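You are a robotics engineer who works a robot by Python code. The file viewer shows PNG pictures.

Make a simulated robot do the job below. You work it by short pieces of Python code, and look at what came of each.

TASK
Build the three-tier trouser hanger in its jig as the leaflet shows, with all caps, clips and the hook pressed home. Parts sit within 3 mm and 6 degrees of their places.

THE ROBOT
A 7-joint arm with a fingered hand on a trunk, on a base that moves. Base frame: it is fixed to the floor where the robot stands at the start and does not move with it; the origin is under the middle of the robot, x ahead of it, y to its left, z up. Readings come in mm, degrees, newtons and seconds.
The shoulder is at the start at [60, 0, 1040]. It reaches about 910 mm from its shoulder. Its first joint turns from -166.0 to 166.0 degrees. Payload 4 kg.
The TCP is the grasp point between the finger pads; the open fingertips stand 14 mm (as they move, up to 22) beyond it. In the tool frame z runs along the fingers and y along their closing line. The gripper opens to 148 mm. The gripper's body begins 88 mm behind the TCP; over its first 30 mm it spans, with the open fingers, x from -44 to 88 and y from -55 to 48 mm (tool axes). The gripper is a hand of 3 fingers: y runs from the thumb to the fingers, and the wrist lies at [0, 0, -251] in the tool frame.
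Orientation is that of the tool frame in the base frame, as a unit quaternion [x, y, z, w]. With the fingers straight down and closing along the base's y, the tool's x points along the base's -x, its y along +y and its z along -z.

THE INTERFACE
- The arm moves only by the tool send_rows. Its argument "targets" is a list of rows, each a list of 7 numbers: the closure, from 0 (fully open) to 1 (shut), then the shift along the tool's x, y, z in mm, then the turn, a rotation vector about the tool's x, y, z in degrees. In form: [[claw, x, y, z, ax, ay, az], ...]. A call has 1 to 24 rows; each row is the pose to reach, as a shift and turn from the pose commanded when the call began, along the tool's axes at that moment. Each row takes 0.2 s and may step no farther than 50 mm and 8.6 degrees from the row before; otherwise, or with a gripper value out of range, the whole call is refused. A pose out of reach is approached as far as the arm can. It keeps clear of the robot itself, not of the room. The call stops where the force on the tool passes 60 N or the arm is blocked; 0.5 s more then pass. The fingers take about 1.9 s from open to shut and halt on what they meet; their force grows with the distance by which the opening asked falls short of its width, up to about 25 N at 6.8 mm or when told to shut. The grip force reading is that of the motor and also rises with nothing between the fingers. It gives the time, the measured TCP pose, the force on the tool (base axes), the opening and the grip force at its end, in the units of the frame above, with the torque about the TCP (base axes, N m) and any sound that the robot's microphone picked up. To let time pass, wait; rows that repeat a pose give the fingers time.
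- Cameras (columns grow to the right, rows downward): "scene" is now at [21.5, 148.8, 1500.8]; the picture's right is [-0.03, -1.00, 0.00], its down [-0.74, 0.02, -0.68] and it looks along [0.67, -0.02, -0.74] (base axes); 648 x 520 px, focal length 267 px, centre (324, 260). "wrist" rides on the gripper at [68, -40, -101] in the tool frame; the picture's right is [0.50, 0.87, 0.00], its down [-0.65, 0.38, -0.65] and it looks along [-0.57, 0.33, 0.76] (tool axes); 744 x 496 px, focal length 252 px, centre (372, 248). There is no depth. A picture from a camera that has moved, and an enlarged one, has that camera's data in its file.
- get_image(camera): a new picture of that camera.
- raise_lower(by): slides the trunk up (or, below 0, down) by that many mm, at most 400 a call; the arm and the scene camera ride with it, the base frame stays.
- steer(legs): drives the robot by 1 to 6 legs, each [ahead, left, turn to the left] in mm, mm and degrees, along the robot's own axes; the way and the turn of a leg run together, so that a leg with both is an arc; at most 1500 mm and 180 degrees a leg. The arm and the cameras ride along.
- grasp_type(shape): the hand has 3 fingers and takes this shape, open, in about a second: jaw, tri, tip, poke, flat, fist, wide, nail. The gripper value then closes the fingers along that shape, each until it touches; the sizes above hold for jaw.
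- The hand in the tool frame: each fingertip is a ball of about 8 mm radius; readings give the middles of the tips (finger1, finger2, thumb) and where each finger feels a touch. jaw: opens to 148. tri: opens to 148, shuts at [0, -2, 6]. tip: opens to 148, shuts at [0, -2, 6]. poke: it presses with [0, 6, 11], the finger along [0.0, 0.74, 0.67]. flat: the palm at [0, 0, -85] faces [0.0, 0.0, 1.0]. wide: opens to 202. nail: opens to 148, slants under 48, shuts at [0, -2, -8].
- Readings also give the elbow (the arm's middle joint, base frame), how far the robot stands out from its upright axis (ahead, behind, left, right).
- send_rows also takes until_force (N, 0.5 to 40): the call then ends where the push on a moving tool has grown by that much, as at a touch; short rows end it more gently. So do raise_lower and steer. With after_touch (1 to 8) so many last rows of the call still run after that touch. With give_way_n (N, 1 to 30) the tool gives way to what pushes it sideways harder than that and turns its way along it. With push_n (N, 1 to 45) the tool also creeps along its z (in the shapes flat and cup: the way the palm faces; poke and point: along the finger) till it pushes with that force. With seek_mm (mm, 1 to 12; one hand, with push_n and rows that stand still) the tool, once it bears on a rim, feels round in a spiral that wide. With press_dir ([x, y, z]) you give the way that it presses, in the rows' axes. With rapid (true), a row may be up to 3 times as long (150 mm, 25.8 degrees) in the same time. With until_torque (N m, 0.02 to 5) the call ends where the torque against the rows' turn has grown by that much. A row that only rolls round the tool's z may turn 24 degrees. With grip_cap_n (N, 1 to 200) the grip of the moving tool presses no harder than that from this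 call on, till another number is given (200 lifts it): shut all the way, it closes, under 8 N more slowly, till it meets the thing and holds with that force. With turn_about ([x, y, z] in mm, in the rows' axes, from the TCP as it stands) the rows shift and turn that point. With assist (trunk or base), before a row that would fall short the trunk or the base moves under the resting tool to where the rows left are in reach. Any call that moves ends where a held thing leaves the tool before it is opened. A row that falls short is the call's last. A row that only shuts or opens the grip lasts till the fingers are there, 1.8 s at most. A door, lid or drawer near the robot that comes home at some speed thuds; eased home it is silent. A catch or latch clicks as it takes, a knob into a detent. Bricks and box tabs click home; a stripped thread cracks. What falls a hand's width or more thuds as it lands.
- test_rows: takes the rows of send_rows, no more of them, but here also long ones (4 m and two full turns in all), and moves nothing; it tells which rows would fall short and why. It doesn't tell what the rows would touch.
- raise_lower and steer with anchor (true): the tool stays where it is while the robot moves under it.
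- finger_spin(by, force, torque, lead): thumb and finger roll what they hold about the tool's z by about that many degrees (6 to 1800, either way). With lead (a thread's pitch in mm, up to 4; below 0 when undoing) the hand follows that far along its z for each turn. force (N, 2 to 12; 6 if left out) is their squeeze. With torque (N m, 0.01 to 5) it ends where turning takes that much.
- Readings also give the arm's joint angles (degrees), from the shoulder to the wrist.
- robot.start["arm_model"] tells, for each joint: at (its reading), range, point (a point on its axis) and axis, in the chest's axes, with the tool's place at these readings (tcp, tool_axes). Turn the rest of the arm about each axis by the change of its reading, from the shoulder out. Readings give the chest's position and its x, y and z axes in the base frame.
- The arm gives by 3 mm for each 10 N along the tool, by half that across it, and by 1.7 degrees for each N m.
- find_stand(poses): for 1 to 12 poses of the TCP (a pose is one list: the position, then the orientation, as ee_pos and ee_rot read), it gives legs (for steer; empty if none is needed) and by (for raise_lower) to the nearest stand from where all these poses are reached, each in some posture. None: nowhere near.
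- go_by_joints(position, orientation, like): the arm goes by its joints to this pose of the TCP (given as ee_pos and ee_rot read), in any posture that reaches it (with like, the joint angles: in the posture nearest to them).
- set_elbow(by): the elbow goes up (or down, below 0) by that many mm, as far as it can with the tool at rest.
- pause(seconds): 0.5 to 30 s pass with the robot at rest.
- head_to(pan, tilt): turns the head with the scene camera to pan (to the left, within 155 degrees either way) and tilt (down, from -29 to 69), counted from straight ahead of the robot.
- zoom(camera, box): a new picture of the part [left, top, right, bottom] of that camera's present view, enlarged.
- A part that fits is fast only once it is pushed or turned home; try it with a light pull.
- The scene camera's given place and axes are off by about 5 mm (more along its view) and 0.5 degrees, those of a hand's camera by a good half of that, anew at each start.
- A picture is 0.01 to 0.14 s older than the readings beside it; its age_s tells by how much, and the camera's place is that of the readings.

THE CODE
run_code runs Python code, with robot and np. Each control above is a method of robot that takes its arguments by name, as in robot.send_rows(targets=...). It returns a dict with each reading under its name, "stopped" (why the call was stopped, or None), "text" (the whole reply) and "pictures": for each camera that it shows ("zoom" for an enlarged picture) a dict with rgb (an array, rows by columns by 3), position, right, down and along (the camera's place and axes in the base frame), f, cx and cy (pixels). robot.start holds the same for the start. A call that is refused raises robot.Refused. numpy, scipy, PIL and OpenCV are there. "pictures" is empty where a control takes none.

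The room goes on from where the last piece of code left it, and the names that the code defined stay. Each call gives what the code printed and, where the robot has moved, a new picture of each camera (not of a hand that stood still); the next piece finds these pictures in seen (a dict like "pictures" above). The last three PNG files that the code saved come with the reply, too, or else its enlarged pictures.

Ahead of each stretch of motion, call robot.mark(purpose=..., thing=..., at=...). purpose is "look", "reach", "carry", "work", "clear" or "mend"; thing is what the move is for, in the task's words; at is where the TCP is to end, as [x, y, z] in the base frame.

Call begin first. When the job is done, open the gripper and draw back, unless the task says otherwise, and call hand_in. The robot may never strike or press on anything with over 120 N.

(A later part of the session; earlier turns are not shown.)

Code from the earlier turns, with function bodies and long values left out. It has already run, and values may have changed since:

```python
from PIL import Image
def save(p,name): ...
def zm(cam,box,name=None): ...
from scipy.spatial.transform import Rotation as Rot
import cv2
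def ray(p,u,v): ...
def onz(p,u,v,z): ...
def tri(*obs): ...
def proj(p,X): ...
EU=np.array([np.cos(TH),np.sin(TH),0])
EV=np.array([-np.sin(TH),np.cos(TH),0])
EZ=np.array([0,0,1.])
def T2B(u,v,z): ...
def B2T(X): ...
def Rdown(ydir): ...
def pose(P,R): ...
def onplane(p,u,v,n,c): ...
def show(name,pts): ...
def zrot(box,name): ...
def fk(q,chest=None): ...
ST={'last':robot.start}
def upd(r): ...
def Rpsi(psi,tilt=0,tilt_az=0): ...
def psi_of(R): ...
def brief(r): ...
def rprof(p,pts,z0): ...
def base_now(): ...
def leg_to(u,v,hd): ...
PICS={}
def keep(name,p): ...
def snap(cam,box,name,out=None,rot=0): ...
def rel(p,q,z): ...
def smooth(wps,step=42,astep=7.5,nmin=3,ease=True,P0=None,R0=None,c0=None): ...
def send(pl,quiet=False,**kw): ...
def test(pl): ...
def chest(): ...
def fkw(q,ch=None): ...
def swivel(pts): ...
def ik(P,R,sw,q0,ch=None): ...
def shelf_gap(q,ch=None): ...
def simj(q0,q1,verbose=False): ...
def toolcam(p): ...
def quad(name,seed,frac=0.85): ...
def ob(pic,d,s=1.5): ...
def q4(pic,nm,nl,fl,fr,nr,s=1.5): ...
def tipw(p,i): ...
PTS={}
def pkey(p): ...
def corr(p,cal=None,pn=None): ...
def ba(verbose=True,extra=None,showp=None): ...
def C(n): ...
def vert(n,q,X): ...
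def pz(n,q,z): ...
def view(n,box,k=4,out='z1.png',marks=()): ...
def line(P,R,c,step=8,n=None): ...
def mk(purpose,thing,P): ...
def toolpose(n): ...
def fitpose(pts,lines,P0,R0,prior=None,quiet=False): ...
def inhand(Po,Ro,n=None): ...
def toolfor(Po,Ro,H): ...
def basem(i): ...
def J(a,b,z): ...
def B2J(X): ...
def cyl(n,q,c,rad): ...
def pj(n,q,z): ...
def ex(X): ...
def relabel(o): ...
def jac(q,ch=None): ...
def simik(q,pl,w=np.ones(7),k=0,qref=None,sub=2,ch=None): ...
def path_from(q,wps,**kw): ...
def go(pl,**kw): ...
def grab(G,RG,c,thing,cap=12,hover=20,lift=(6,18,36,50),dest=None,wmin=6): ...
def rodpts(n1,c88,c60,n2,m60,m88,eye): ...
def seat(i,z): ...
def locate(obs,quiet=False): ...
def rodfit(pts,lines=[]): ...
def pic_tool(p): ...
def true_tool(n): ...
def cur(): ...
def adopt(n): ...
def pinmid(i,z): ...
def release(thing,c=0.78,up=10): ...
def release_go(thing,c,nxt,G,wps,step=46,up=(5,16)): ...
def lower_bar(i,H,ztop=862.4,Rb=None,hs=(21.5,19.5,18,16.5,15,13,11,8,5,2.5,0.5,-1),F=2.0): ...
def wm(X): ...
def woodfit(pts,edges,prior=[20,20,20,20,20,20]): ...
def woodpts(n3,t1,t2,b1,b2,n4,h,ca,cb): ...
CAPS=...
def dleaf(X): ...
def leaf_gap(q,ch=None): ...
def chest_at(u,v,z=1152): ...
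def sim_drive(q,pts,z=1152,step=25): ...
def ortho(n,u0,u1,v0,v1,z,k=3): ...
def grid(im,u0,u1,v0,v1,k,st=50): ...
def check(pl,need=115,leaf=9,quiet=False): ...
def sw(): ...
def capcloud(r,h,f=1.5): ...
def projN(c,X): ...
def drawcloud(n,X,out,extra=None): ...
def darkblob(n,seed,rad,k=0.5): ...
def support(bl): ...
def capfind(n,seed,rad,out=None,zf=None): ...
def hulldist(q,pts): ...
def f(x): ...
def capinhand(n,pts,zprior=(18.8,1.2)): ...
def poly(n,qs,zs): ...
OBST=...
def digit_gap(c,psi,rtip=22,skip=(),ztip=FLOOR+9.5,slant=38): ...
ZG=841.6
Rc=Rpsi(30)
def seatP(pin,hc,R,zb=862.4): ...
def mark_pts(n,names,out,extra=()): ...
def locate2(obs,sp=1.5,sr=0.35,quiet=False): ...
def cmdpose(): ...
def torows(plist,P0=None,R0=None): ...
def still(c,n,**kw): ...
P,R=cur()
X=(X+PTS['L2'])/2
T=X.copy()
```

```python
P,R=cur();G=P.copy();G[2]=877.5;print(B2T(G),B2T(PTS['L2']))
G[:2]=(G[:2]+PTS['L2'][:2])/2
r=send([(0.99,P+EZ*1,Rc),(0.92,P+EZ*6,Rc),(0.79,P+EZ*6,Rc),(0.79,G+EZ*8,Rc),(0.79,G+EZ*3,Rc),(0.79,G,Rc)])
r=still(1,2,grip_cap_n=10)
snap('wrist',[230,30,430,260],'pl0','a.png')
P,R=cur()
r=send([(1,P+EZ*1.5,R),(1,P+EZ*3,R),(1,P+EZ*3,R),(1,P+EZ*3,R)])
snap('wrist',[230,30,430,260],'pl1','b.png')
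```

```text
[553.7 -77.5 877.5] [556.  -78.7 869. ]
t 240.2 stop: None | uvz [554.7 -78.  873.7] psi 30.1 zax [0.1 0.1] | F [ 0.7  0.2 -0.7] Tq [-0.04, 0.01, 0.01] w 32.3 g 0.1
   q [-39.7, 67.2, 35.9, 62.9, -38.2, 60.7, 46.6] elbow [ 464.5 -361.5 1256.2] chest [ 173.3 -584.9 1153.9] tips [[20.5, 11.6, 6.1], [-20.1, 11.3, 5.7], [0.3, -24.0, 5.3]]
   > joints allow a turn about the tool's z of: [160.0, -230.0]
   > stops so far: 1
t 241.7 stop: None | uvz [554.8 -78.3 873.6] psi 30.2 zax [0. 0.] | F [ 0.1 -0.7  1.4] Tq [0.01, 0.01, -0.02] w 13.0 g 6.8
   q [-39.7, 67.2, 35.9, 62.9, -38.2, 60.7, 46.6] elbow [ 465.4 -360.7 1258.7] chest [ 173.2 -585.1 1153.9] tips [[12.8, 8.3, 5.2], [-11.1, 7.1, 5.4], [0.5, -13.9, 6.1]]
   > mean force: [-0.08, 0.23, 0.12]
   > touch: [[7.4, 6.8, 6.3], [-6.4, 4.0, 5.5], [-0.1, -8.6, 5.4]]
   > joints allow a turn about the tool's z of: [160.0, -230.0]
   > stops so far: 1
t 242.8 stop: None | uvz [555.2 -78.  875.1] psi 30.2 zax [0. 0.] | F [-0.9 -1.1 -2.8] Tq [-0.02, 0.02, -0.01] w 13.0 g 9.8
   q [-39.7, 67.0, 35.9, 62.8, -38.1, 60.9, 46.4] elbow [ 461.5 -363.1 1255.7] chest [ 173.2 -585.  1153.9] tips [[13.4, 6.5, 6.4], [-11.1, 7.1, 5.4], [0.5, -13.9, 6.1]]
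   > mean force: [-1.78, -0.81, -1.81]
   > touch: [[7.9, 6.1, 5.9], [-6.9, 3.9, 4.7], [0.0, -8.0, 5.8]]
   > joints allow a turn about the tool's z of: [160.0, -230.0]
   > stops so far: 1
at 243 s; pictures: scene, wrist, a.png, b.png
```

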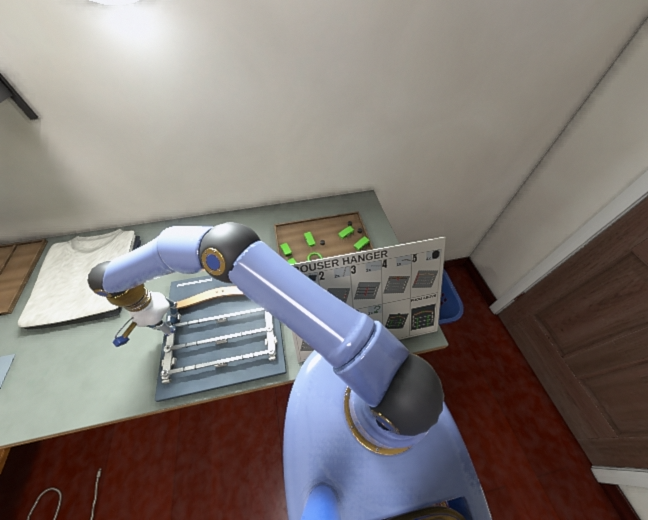

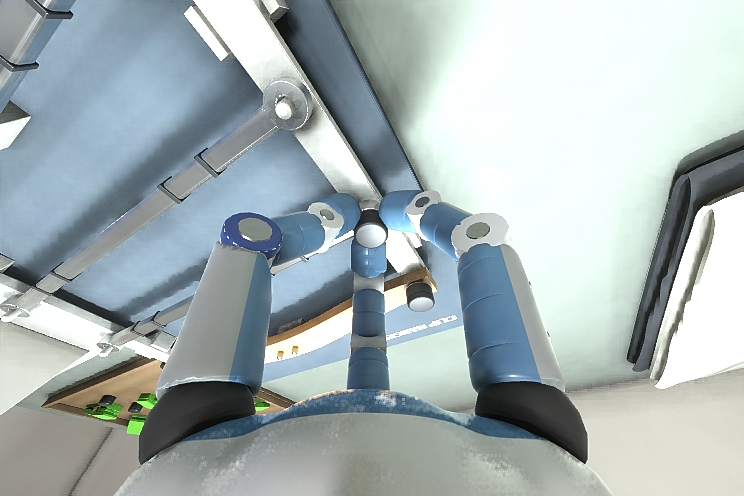

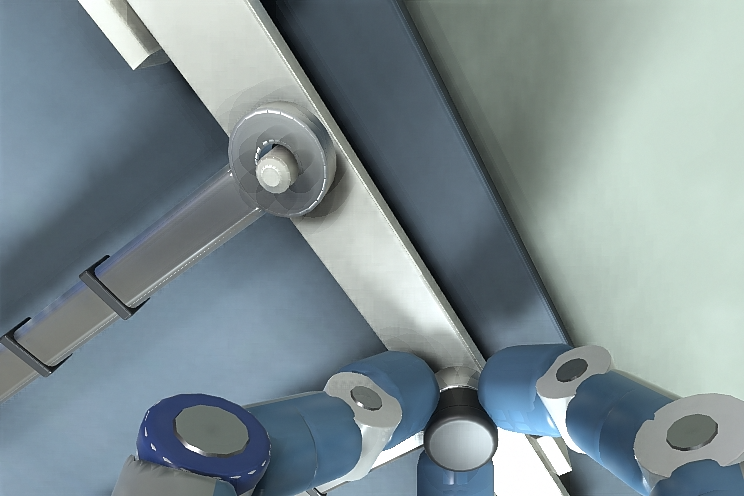

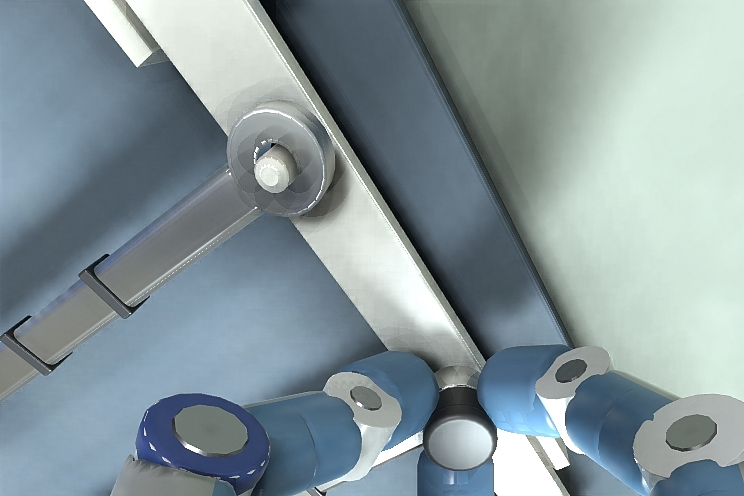

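```python
P,R=cur()
PTS['L2']=J(32.3,137.9,869.);PTS['L3']=J(97.4,138.0,869.)
def two_pose(pa,pb,tipa,tipb,R,h):
    """TCP so that the middle of the two tips is over the middle of two pins, lowest tip middle at height h"""
    m=R@(np.array(tipa)+np.array(tipb))/2
    X=(PTS[pa]+PTS[pb])/2;X[2]=h
    return X-m
R2=Rpsi(30.55,4.3,110)
tb=[0,-37.5,5.5];tf=[-32.5,18.75,5.5]
T=two_pose('L2','L3',tb,tf,R2,878.7+8.5)
print(B2T(T),B2J(T+R2@tb),B2J(T+R2@tf))
mk('work','cap',T)
r=send([(1,P-EZ*1.5,R),(0.8,P-EZ*1.5,R),(0.74,P+EZ*8,R),(0.68,P+EZ*22,R)]+smooth([(0.6,T+EZ*8,R2)],step=20,P0=P+EZ*22,R0=R,c0=0.68,ease=False),grip_cap_n=200)
snap('wrist',[250,130,500,330],'tp0','a.png')
```

```text
[587.8 -59.9 894. ] [ 32.4 137.9 888. ] [ 97.3 138.  886.4]
t 245.5 stop: None | uvz [587.1 -61.1 901.6] psi 30.2 zax [-1.6  3.9] | F [-0.3  0.4 -0.8] Tq [-0.01, -0.02, 0.0] w 58.5 g 0.0
   q [-38.6, 69.2, 37.9, 53.0, -35.3, 64.8, 39.5] elbow [ 473.3 -364.1 1246.4] chest [ 173.1 -585.2 1153.9] tips [[31.9, 18.9, 6.7], [-31.7, 18.4, 5.9], [0.3, -38.2, 6.1]]
   > joints allow a turn about the tool's z of: [160.0, -220.0]
   > stops so far: 1
at 245 s; pictures: scene, wrist, a.png
```

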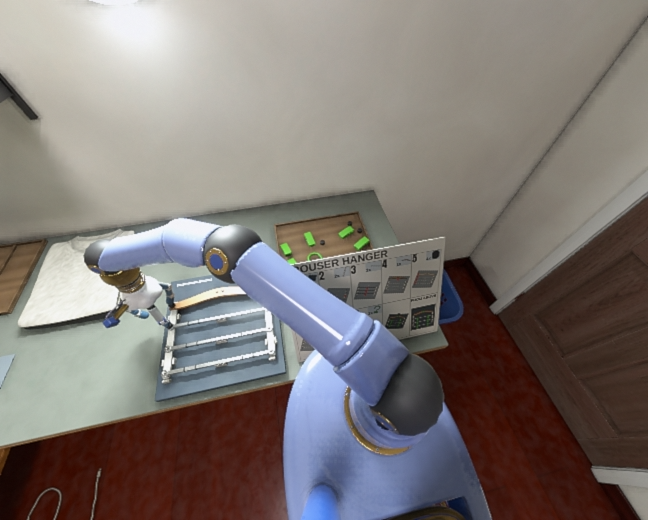

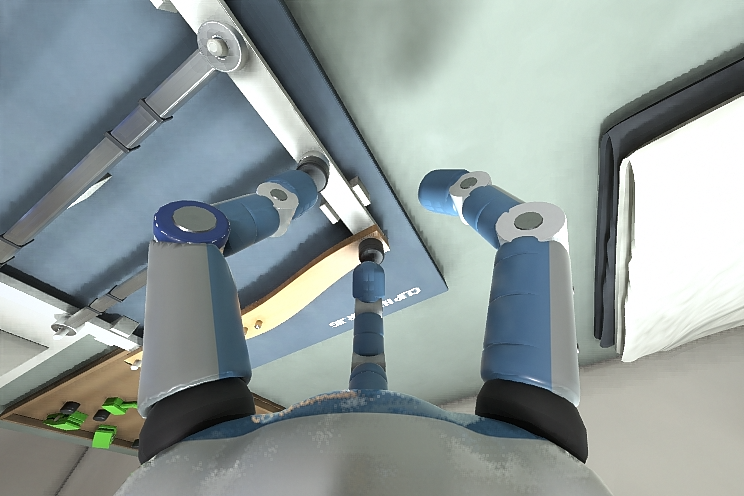

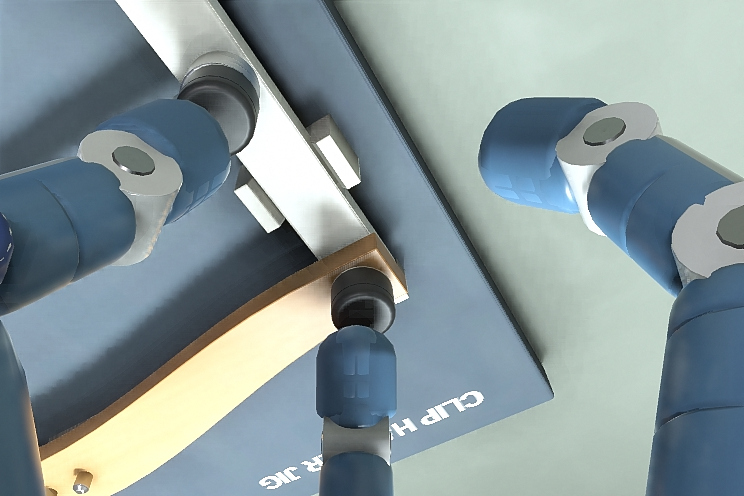

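```python
snap('wrist',[280,140,400,220],'tp1');snap('wrist',[325,220,415,280],'tp2')
def ring(X,r,z,n=24): return [np.array([X[0]+r*np.cos(t),X[1]+r*np.sin(t),z]) for t in np.linspace(0,2*np.pi,n,endpoint=False)]
def dots(n,pts,out,col=(255,0,0)):
    im=np.ascontiguousarray(np.asarray(PICS[n]['rgb']).astype(np.uint8).copy())
    for P in pts:
        u,v=proj(C(n),P)
        if 0<=u<im.shape[1] and 0<=v<im.shape[0]: cv2.circle(im,(int(round(u)),int(round(v))),1,col,-1)
    Image.fromarray(im).save(out)
dots('tp1',ring(PTS['L2'],9,862.6)+ring(PTS['L2'],7.5,874.3)+[PTS[k] for k in PTS if k.startswith('cf')],'a.png')
dots('tp2',ring(PTS['L3'],9,864.4)+ring(PTS['L3'],7.5,876.1),'b.png')
P,R=true_tool('tp1');tips=np.array(ST['last']['fingertips']);print([B2J(P+R@t) for t in tips],B2T(P),B2T(cur()[0]))
```

```text
[array([ 64.8, 192.8, 897.7]), array([ 95.8, 137.4, 893.8]), array([ 30.8, 137.1, 895.5])] [587.2 -60.8 901.9] [587.2 -60.9 901.8]
at 245 s; pictures: a.png, b.png
```

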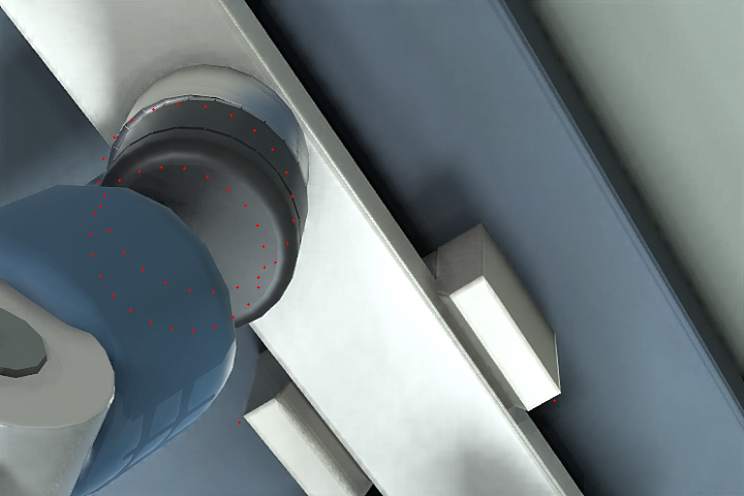

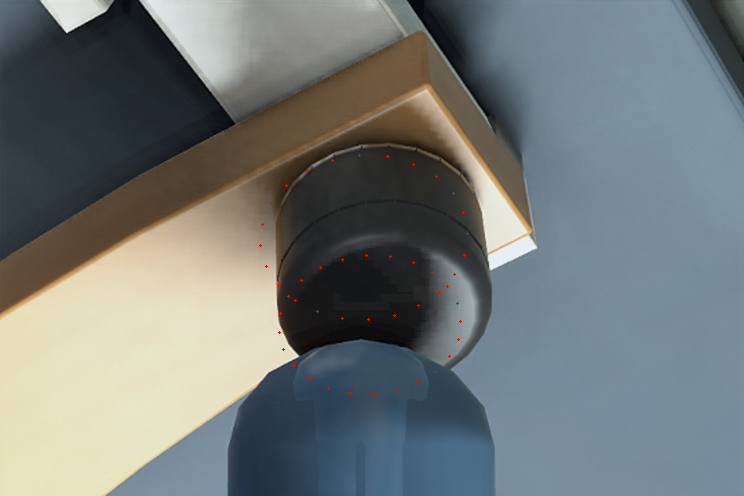

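```python
P,R=cur();T=P+EU*1.2+EV*1.8
r=send([(0.6,T-EZ*h,R) for h in (3,5.5,7.5,9.5,11.5,13)],until_force=4)
snap('wrist',[180,0,440,320],'tp3','a.png')
```

```text
t 247.0 stop: stopped in row 5: the force on the tool changed by as much as was asked; the commanded pose now lies on the row's line, as far along as the tool got | uvz [590.3 -59.5 895.5] psi 30.2 zax [-1.4  3.9] | F [-0.4 -0.8  2.7] Tq [-0.06, -0.08, -0.01] w 58.6 g 0.0
   q [-39.1, 70.3, 37.5, 51.6, -35.4, 64.9, 39.1] elbow [ 470.6 -358.3 1240.4] chest [ 173.1 -585.3 1153.9] tips [[31.9, 18.9, 6.7], [-32.0, 18.2, 5.4], [0.3, -38.2, 6.1]]
   > touch: [-, [-34.8, 14.2, 15.1], -]
   > joints allow a turn about the tool's z of: [150.0, -220.0]
   > stops so far: 1
   > stopped in row 5: the force on the tool changed by as much as was asked; the commanded pose now lies on the row's line, as far along as the tool got
at 247 s; pictures: scene, wrist, a.png
```

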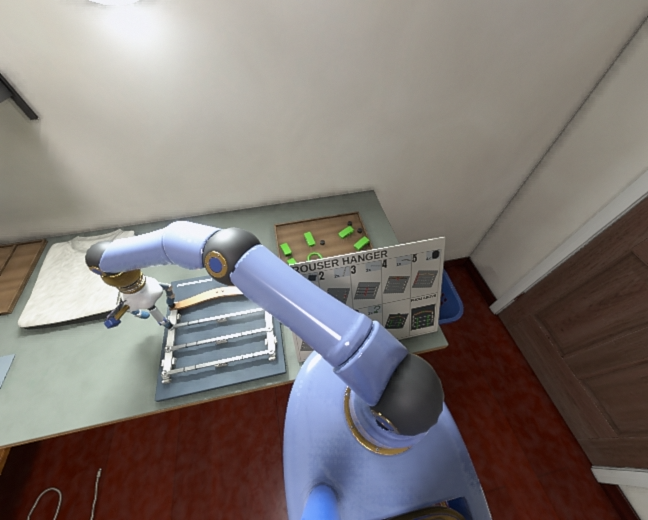

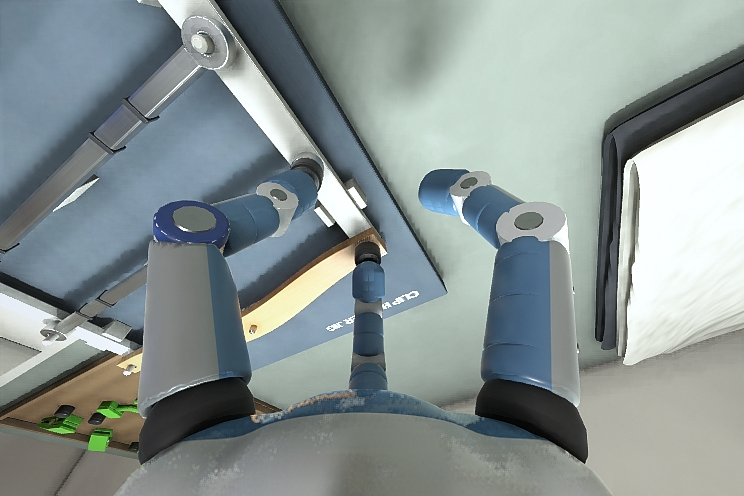

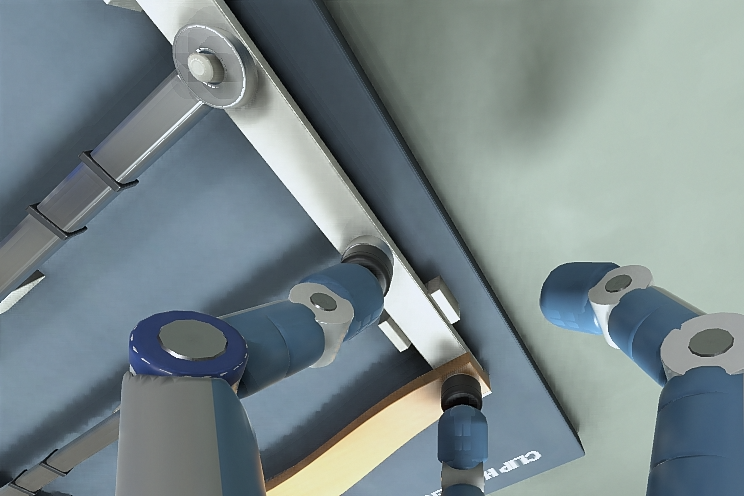

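```python
P,R=cur();pd=[float(a) for a in R.T@(-EZ)];rv=R.T@(-EV*1.0)
rows=[[0.6,0,0,0]+[float(a) for a in rv]]*5
r=upd(robot.send_rows(targets=rows,push_n=28,press_dir=pd,turn_about=[-32,18,15]));brief(r)
snap('wrist',[180,0,440,320],'tp4','a.png')
```

```text
t 248.5 stop: None | uvz [589.8 -59.4 892.2] psi 30.1 zax [-0.5  3. ] | F [-1.3 -2.3 28.7] Tq [-0.64, -0.01, 0.0] w 59.0 g 0.1
   q [-40.2, 70.9, 36.6, 50.5, -35.8, 65.3, 39.6] elbow [ 467.3 -356.7 1235.4] chest [ 171.8 -587.1 1154.4] tips [[31.9, 18.9, 6.7], [-32.7, 18.9, 5.4], [0.3, -38.2, 6.1]]
   > mean force: [-0.04, -1.41, 23.49]
   > touch: [-, [-34.4, 14.8, 15.1], [-5.2, -41.1, 13.8]]
   > joints allow a turn about the tool's z of: [160.0, -220.0]
   > heard: snap
   > stops so far: 1
at 249 s; pictures: scene, wrist, a.png
```

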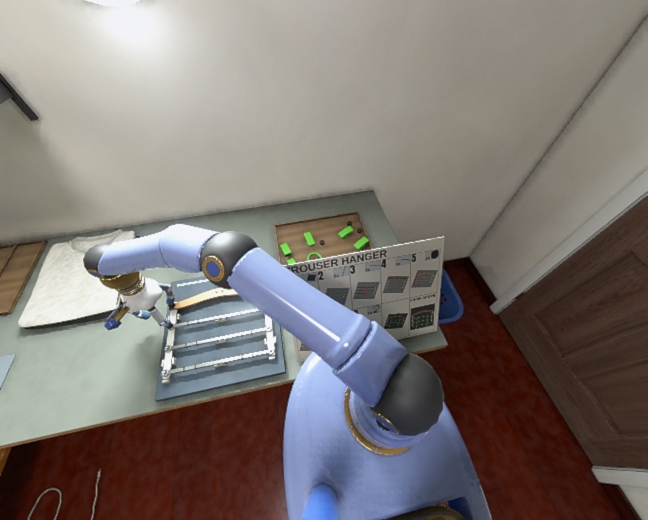

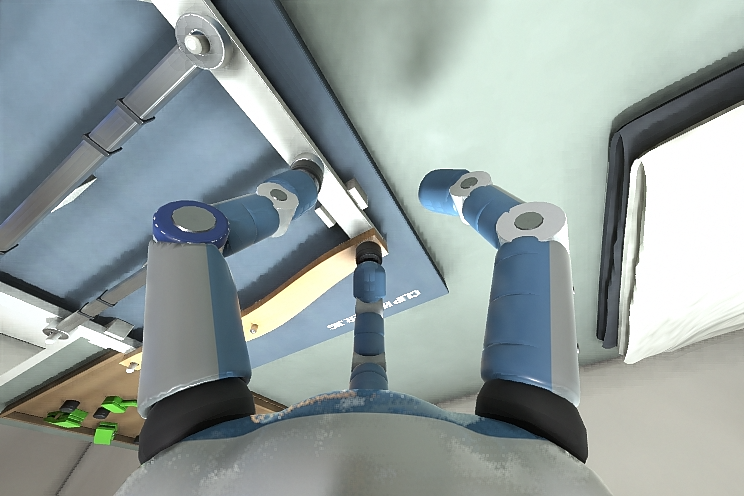

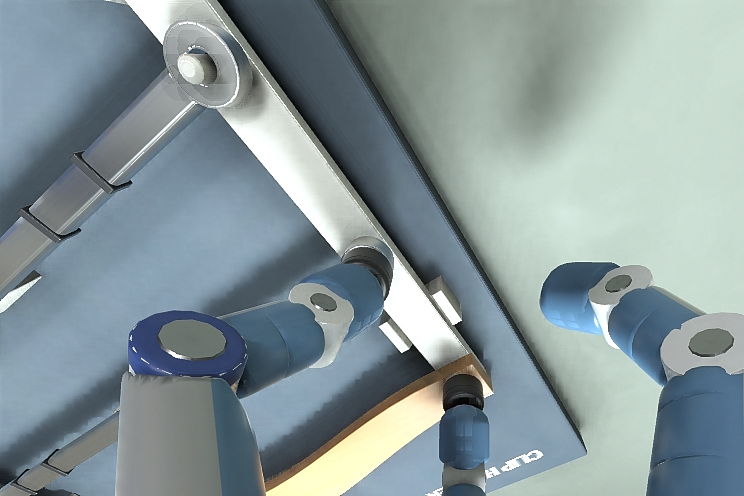

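```python
def cmdpose():
    P,R=cur();F=np.array(ST['last']['ft_force'],float)
    if np.linalg.norm(F)>2.2:
        f=R.T@F;P=P-R@(f*[0.15,0.15,0.41])
        if np.linalg.norm(F)>10: R=Rot.from_rotvec(-np.radians(1.7)*np.array(ST['last']['wrist_torque'],float)).as_matrix()@R
    return P,R
ZP=877.0
def pulltest(pin,R,c0,thing='cap',box=[180,0,440,320],dz=3.0):
    """from a press on top: ease off, grip the cap's sides, pull lightly"""
    P,Rn=cur();G=PTS[pin].copy();G[2]=ZP;mk('work',thing,G)
    far=np.linalg.norm((P-G)[:2])>8
    pl=[(c0,P+EZ*1,Rn),(c0 if far else 0.9,P+EZ*7,Rn)]
    if far: pl+=smooth([(0.78,G+EZ*22,R)],step=20,P0=P+EZ*7,R0=Rn,c0=c0,ease=False,nmin=2)
    else: pl+=[(0.78,G+EZ*21,R)]
    send(pl,quiet=True)
    r=send([(0.78,G+EZ*h,R) for h in (12,5,0)],until_force=4,quiet=True)
    if r['stopped']: brief(r);return r
    r=upd(robot.send_rows(targets=[[1,0,0,0,0,0,0]]*2,grip_cap_n=10));ST['c']=1;brief(r)
    snap('wrist',box,'pl0','a.png');P,R=cur()
    r=send([(1,P+EZ*dz/2,R)]+[(1,P+EZ*dz,R)]*3)
    snap('wrist',box,'pl1','b.png');ST['pull0']=P
    return r
PTS['L3']=J(97.4,138.6,869.)
r=pulltest('L3',Rc,0.6)
```

```text
t 252.5 stop: None | uvz [619.9 -77.  877.8] psi 30.0 zax [-0.  -0.3] | F [0.1 1.1 1.6] Tq [-0.02, -0.05, 0.01] w 10.1 g 10.0
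   q [-40.4, 74.3, 34.5, 44.0, -35.8, 69.3, 35.7] elbow [ 471.  -352.8 1213.7] chest [ 173.5 -585.8 1154.4] tips [[13.3, 8.4, 5.9], [-12.9, 9.2, 7.0], [-0.2, -12.6, 5.7]]
   > mean force: [0.13, 0.01, 1.06]
   > touch: [[8.7, 4.4, 5.3], [-12.1, 5.2, 13.9], [0.3, -8.3, 6.9]]
   > joints allow a turn about the tool's z of: [150.0, -210.0]
   > stops so far: 1
t 253.6 stop: None | uvz [619.3 -77.5 879.2] psi 30.0 zax [-0.  -0.3] | F [-0.1  0.5 -1.6] Tq [-0.03, -0.05, 0.05] w 10.4 g 10.2
   q [-40.4, 74.2, 34.5, 44.0, -35.8, 69.4, 35.6] elbow [ 469.6 -352.7 1216.7] chest [ 173.6 -585.7 1154.4] tips [[12.4, 8.4, 6.2], [-12.0, 9.1, 5.8], [-0.2, -12.6, 5.7]]
   > mean force: [-0.09, -0.02, -0.94]
   > touch: [[8.0, 4.1, 6.5], [-12.7, 5.1, 14.5], [0.2, -8.8, 6.8]]
   > joints allow a turn about the tool's z of: [150.0, -210.0]
   > stops so far: 1
at 254 s; pictures: scene, wrist, a.png, b.png
```

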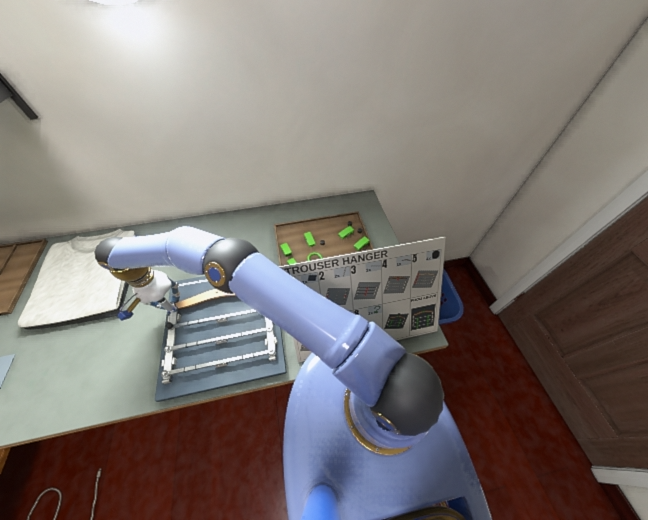

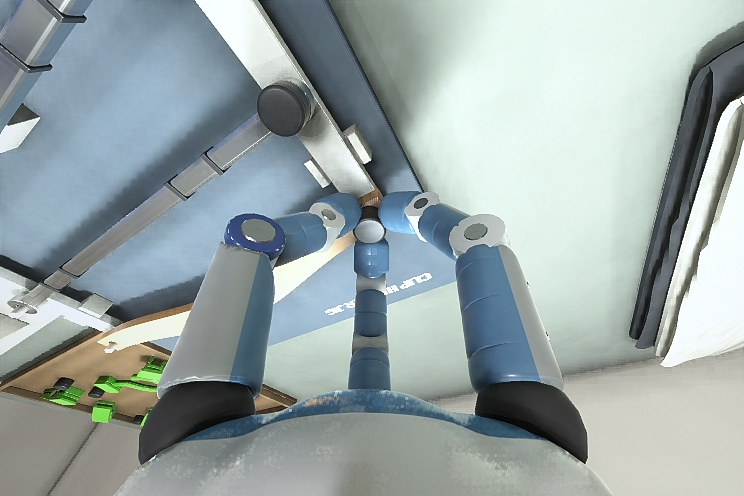

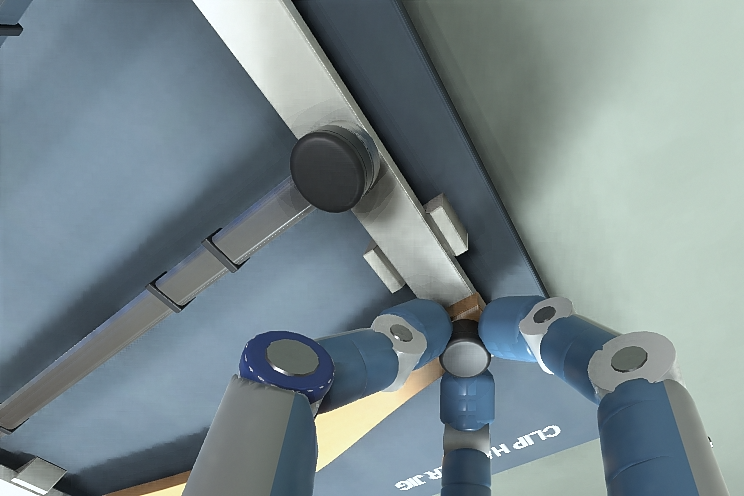

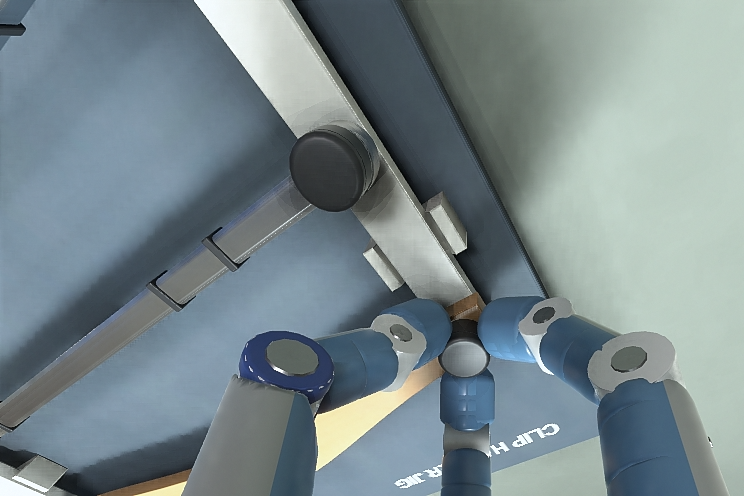

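```python
def leave(thing,nxt,G,wps,c=0.8,down=1.5,up=(6,18),step=46):
    """set down after a pull test, open, rise and flow on"""
    P,R=cur();mk('clear',thing,P+EZ*up[-1])
    pre=([(1,P-EZ*down,R)] if down else [])+[(c,P-EZ*down,R)]+[(c,P+EZ*h,R) for h in up]
    rest=smooth(wps,step=step,P0=pre[-1][1],R0=R,c0=c)
    assert check(pre+rest)
    r=send(pre,quiet=True)
    if r['stopped']: brief(r);return r
    mk('reach',nxt,G)
    return go(smooth(wps,step=step))
del OBST['c2']
c=B2T(CAPS['c3']);print([(ps,digit_gap(np.array(c),ps,22,skip=('c3',))) for ps in range(-50,-10,10)])
G=T2B(c[0],c[1],ZG);RG=Rpsi(-32)
wps=[(0.8,T2B(720,-260,915),Rpsi(8)),(0.8,T2B(780,-430,910),Rpsi(-16)),(0.8,T2B(c[0]-2,c[1]+12,ZG+42),RG),(0.8,G+EZ*24,RG)]
r=leave('cap','cap',G,wps,up=(6,20))
q=snap('wrist',[290,140,450,300],'c3a','c3a.png')
```

```text
[(-50, (np.float64(6.2), 'k3')), (-40, (np.float64(10.1), 'k3')), (-30, (np.float64(9.3), 'k3')), (-20, (np.float64(3.9), 'k3'))]
rows 18 leaf gaps [ 89.  89. 170. 205. 192.] end swivel -19 end q [ 12.  59.  22.  76. -25.  50.  49.] margins [124.  44. 112.  42. 128.  44. 123.] OK
rows 14 leaf gaps [100.  99. 172. 206. 193.] end swivel -19 end q [ 12.  59.  22.  76. -25.  50.  49.] margins [127.  48. 113.  46. 129.  46. 123.] OK
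t 259.1 stop: None | uvz [ 796.5 -571.4  865.5] psi -31.8 zax [-0.3  0. ] | F [ 0.1 -0.6 -0.7] Tq [-0.02, -0.01, 0.0] w 29.9 g 0.1
   q [11.9, 58.9, 22.0, 75.6, -24.5, 50.3, 48.2] elbow [ 536.7 -631.2 1299. ] chest [ 173.4 -585.9 1154.8] tips [[20.1, 10.4, 6.0], [-19.1, 12.9, 5.9], [0.1, -23.1, 6.3]]
   > joints allow a turn about the tool's z of: [170.0, -240.0]
   > stops so far: 1
   swivel -19 leaf gaps [125. 104. 201. 250. 245.]
at 259 s; pictures: scene, wrist, c3a.png
```

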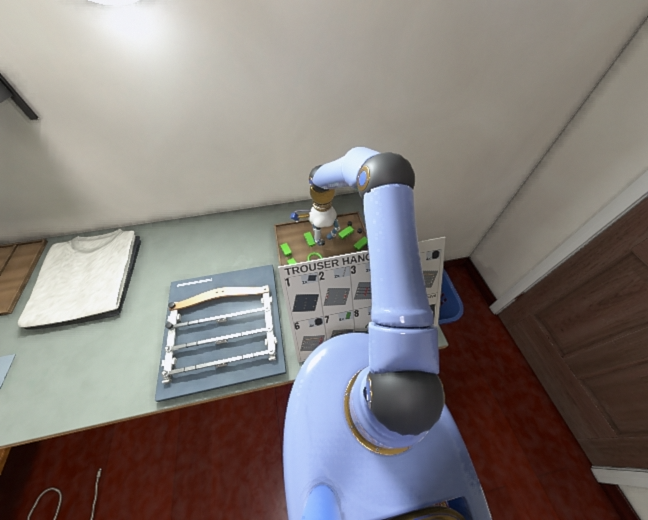

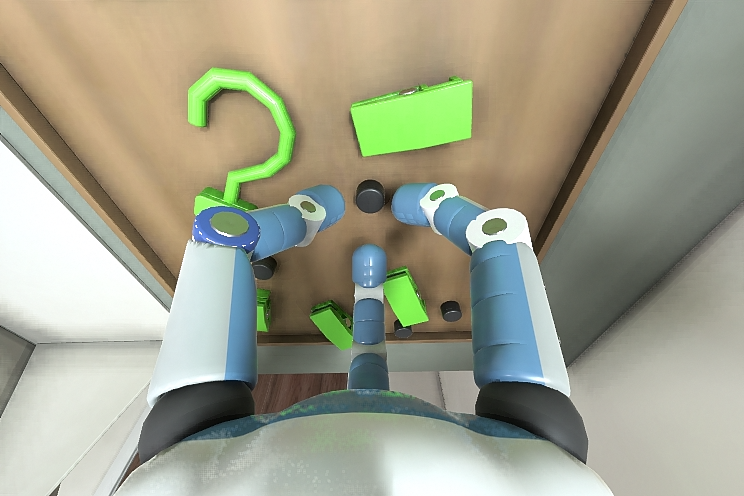

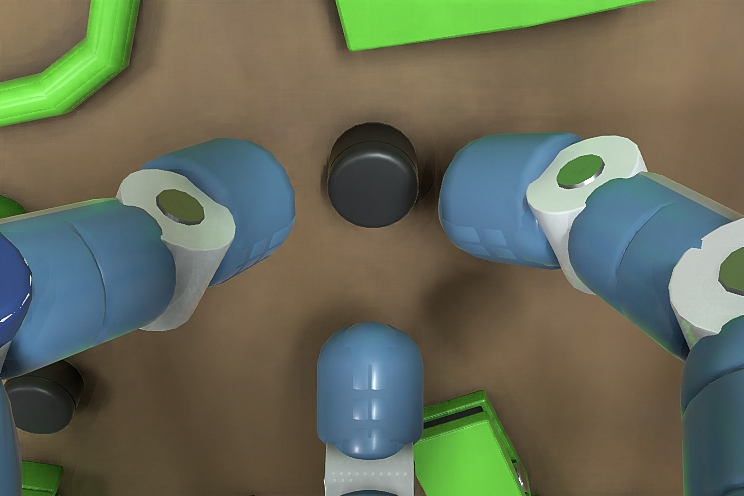

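```python
Y=capfind('c3a',(373,175),75,'c3fit.png')
snap('wrist',[170,55,320,215],'hook_v2');snap('wrist',[340,65,490,165],'k3_v2');snap('wrist',[295,255,475,375],'right_v2')
G=Y.copy();G[2]=840.2
Pt=PTS['L1'].copy();Pt[2]=882
r=grab(G,RG,0.8,'cap',cap=12,dest=Pt,lift=(6,18,36,56))
q=snap('wrist',[320,175,420,255],'c3h','c3h.png')
```

```text
cap [ 798.5 -571.3  823.2] median res 0.5
t 260.5 stop: None | uvz [ 799.3 -569.8  842.1] psi -32.2 zax [ 0.3 -0. ] | F [0.  0.  0.3] Tq [-0.03, -0.03, -0.02] w 30.2 g 0.1
   q [11.8, 61.8, 22.2, 74.8, -26.7, 48.2, 50.1] elbow [ 541.9 -635.8 1280.1] chest [ 173.2 -585.8 1153.1] tips [[19.0, 10.9, 6.4], [-19.1, 12.9, 5.9], [0.1, -23.1, 6.3]]
   > touch: [[19.2, 9.3, 15.1], -, -]
   > joints allow a turn about the tool's z of: [170.0, -240.0]
   > stops so far: 1
t 261.8 stop: None | uvz [ 798.9 -569.8  841.7] psi -32.2 zax [ 0.3 -0. ] | F [ 1.  -0.  -0.1] Tq [-0.01, -0.03, 0.01] w 14.7 g 11.8
   q [11.8, 61.8, 22.2, 74.8, -26.7, 48.1, 50.1] elbow [ 541.9 -635.8 1280.1] chest [ 173.2 -585.8 1153.1] tips [[11.6, 6.0, 4.8], [-13.0, 7.1, 5.3], [-0.1, -13.6, 4.9]]
   > mean force: [0.14, -0.25, 0.74]
   > touch: [[7.0, 3.6, 6.3], [-8.0, 4.8, 5.5], [-0.1, -9.3, 5.5]]
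   > joints allow a turn about the tool's z of: [170.0, -240.0]
   > stops so far: 1
t 263.1 stop: None | uvz [ 799.6 -568.8  898.5] psi -32.2 zax [ 0.3 -0. ] | F [-0.   0.3  0.3] Tq [-0.02, 0.0, 0.02] w 15.7 g 11.6
   q [12.6, 55.7, 23.4, 75.9, -24.4, 53.0, 48.9] elbow [ 523.  -635.2 1316.1] chest [ 173.3 -585.8 1153.1] tips [[11.6, 6.0, 4.8], [-13.0, 7.1, 5.3], [-0.1, -13.6, 4.9]]
   > touch: [[7.1, 3.8, 6.9], [-7.7, 4.9, 4.7], [0.5, -8.9, 4.5]]
   > joints allow a turn about the tool's z of: [170.0, -240.0]
   > stops so far: 1
at 263 s; pictures: scene, wrist, c3fit.png, c3h.png
```

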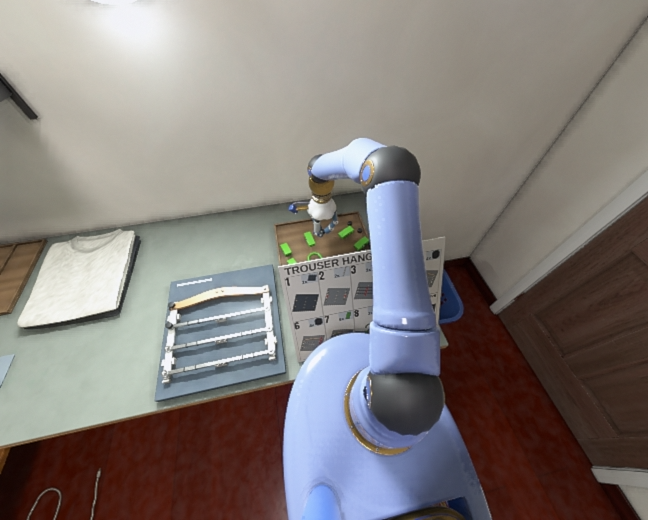

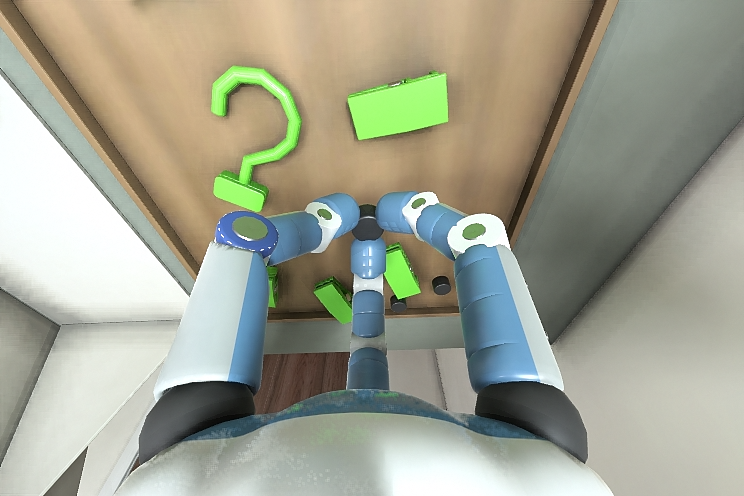

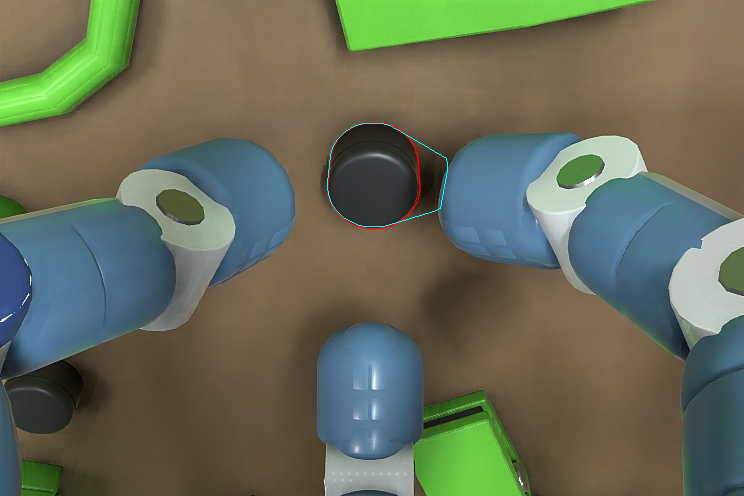

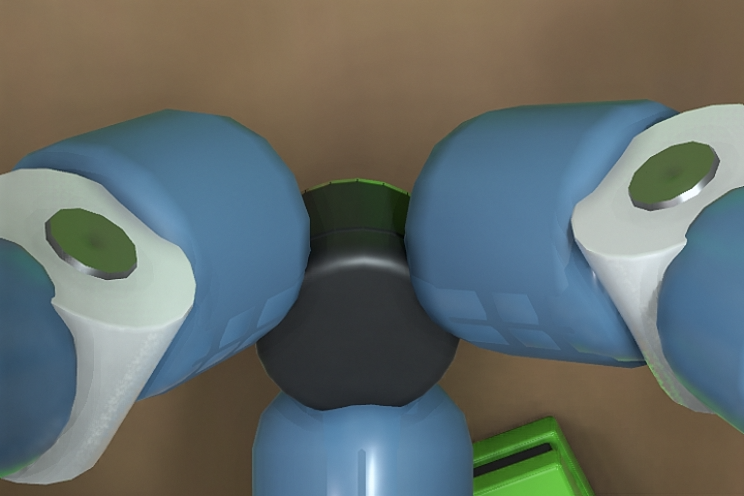

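```python
del OBST['c3']
hc=capinhand('c3h',[(305,193),(328,183),(355,179),(382,182),(406,192),(257,345),(268,378),(458,343),(446,375)],zprior=(17.8,1.2))
PTS['L1']=J(-32.7,137.8,869.);PTS['L0']=J(-97.8,137.6,869.)
Pt=seatP('L1',hc,Rc,864.3);print(B2T(Pt))
mk('carry','cap',Pt)
wps=[(1,T2B(770,-430,910),Rpsi(-16)),(1,T2B(665,-255,915),Rpsi(10)),(1,Pt+EZ*28+EU*14-EV*14,Rc),(1,Pt+EZ*19,Rc)]
r=go(smooth(wps,step=46))
snap('wrist',[320,160,420,240],'L1b');mark_pts('L1b',['L1'],'a.png',extra=[PTS['L1']-EZ*6.6])
snap('wrist',[255,55,355,122],'L1c');mark_pts('L1c',['L0'],'b.png')
```

```text
cap bottom centre in hand [-0.63, -0.07, 17.26] res [ 0.5 -0.1 -0.4 -0.2  0.6  1.7 -1.   1.2 -0.1 -1.3 -0.1 -0.5]
[490.  -78.7 881.6]
rows 16 leaf gaps [139. 107. 142. 189. 169.] end swivel -30 end q [-42.  59.  36.  75. -37.  57.  55.] margins [122.  59. 111.  64. 127.  58. 117.] OK
t 266.6 stop: None | uvz [488.5 -77.6 898. ] psi 30.0 zax [-0.  -0.3] | F [-0.4  0.2  0.4] Tq [-0.0, -0.01, -0.05] w 15.8 g 12.7
   q [-42.1, 59.6, 36.6, 74.9, -37.6, 57.7, 55.4] elbow [ 444.2 -360.6 1296.3] chest [ 173.  -585.6 1155.3] tips [[11.3, 7.4, 4.3], [-13.0, 7.1, 5.3], [-0.1, -13.6, 4.9]]
   > touch: [[7.0, 5.0, 5.8], [-8.1, 5.1, 6.4], [-0.2, -9.1, 5.6]]
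   > joints allow a turn about the tool's z of: [170.0, -240.0]
   > stops so far: 1
   swivel -31 leaf gaps [162. 164. 289. 359. 296.]
L1b L1 365.5 294.8
L1b [490.3 -79.3 862.4] 366.2 259.9
L1c L0 306.3 354.1
at 267 s; pictures: scene, wrist, a.png, b.png
```

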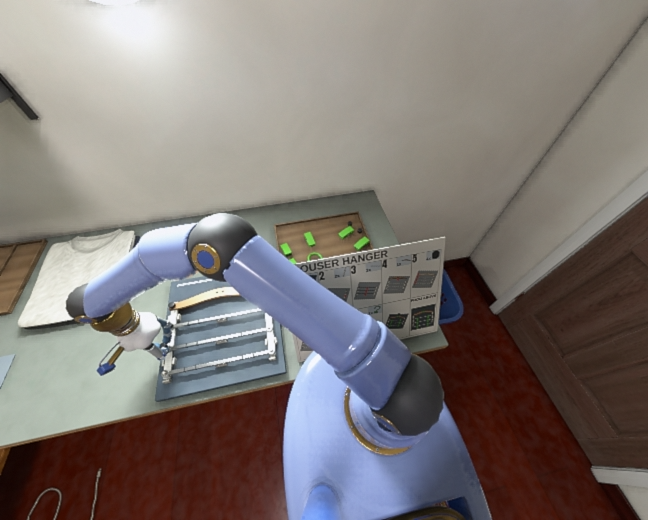

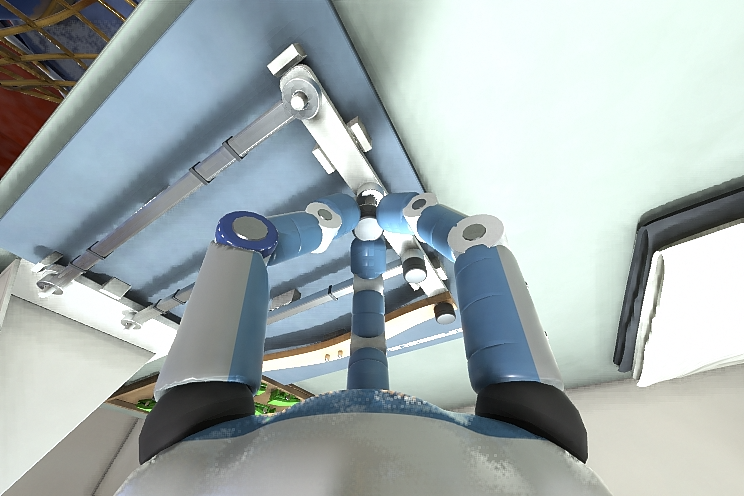

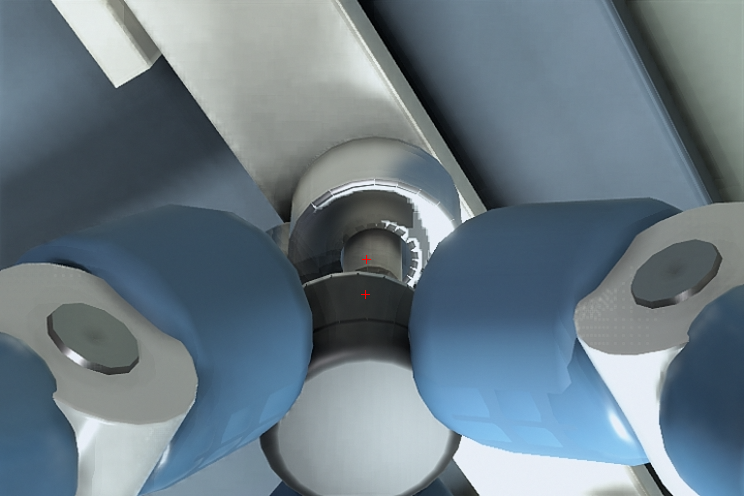

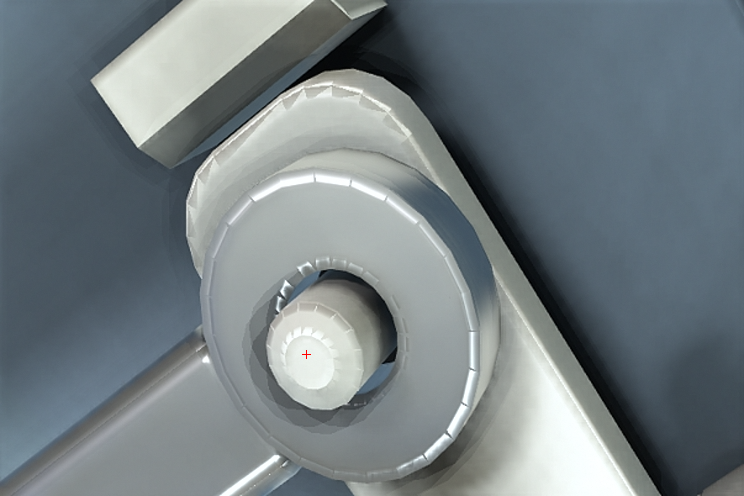

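```python
print('L0',pj('L1c',(309,362),869),'L1',pj('L1b',(373,296),869))
def setcap(pin,pic,X,hc,zb=864.3):
    adopt(pic);P,R=cur();Y=X.copy();Y[2]=zb;Pt=Y-R@hc;print('from',B2T(P),'to',B2T(Pt))
    h0=P[2]-Pt[2]
    hs=[h for h in (13,9.5,7,4.5,2,0,-1.5) if h<h0-2]
    r=send([(1,Pt+EZ*h,R) for h in hs],until_force=3.5);return r
X=J(-32.3,138.2,869.)
r=setcap('L1','L1b',X,hc)
snap('wrist',[320,160,420,240],'L1d','a.png')
```

```text
L0 [-97.4 137.5 869. ] L1 [-32.2 138.4 869. ]
from [488.4 -78.3 899.7] to [490.5 -78.3 881.6]
t 268.5 stop: None | uvz [489.7 -77.9 881.3] psi 29.9 zax [-0.1 -0.1] | F [-1.   1.   3.5] Tq [0.04, 0.01, -0.01] w 15.5 g 12.2
   q [-42.4, 61.4, 35.6, 74.6, -38.1, 55.8, 55.5] elbow [ 444.6 -360.8 1288.9] chest [ 172.9 -585.7 1155.1] tips [[10.7, 6.5, 4.5], [-13.0, 7.1, 5.3], [-0.1, -13.6, 4.9]]
   > touch: [[6.7, 4.5, 5.5], [-7.7, 4.6, 4.9], [0.0, -9.1, 4.9]]
   > joints allow a turn about the tool's z of: [170.0, -240.0]
   > stops so far: 1
at 269 s; pictures: scene, wrist, a.png
```

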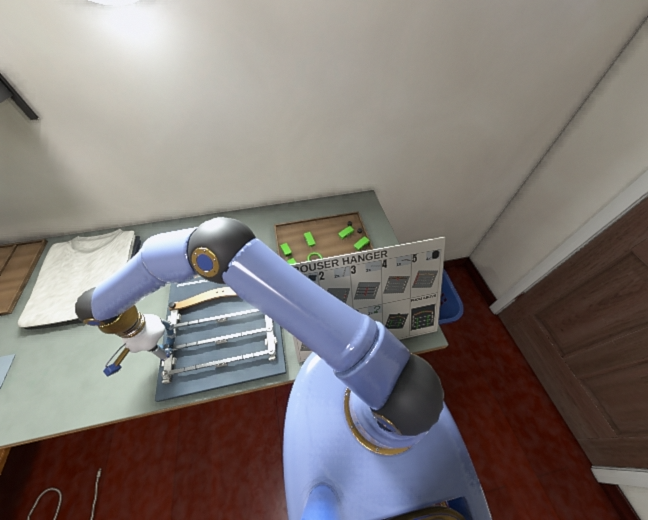

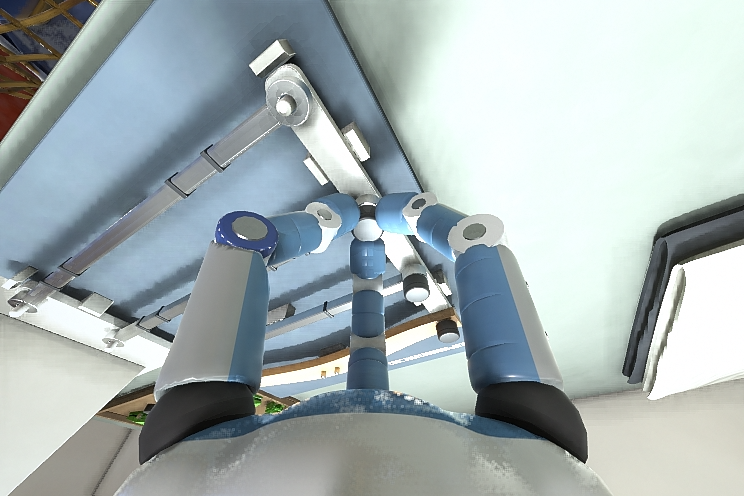

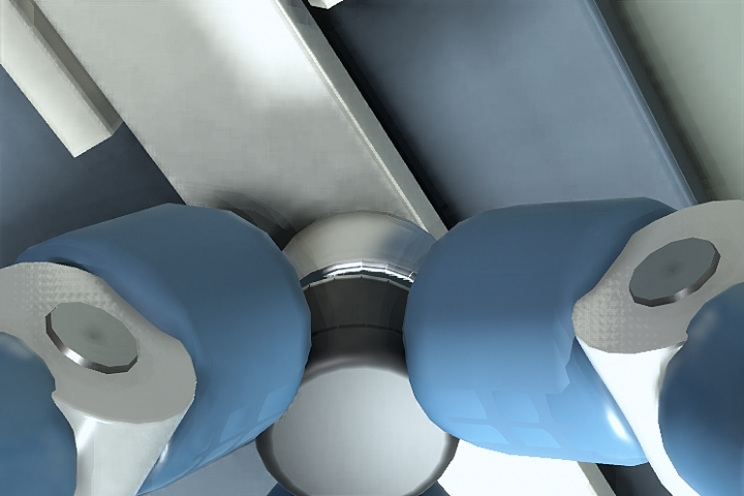

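```python
P,R=cur();mk('work','cap',P-EZ*3)
r=still(1,5,push_n=22,grip_cap_n=16)
snap('wrist',[320,160,420,240],'L1e','a.png')
```

```text
t 270.0 stop: None | uvz [491.1 -77.  873.5] psi 29.9 zax [0.  0.3] | F [-1.  1. 19.] Tq [-0.06, 0.01, -0.01] w 17.3 g 15.5
   q [-42.6, 62.1, 35.1, 74.4, -38.3, 55.0, 55.6] elbow [ 445.2 -358.3 1284. ] chest [ 171.3 -585.2 1154.1] tips [[10.3, 3.7, 4.0], [-12.5, 7.2, 3.8], [0.0, -14.1, 4.3]]
   > mean force: [-1.72, 0.95, 13.67]
   > touch: [[6.7, 3.1, 3.5], [-8.5, 3.3, 4.3], [-1.6, -9.1, 4.0]]
   > joints allow a turn about the tool's z of: [170.0, -240.0]
   > heard: snap
   > stops so far: 1
at 270 s; pictures: scene, wrist, a.png
```

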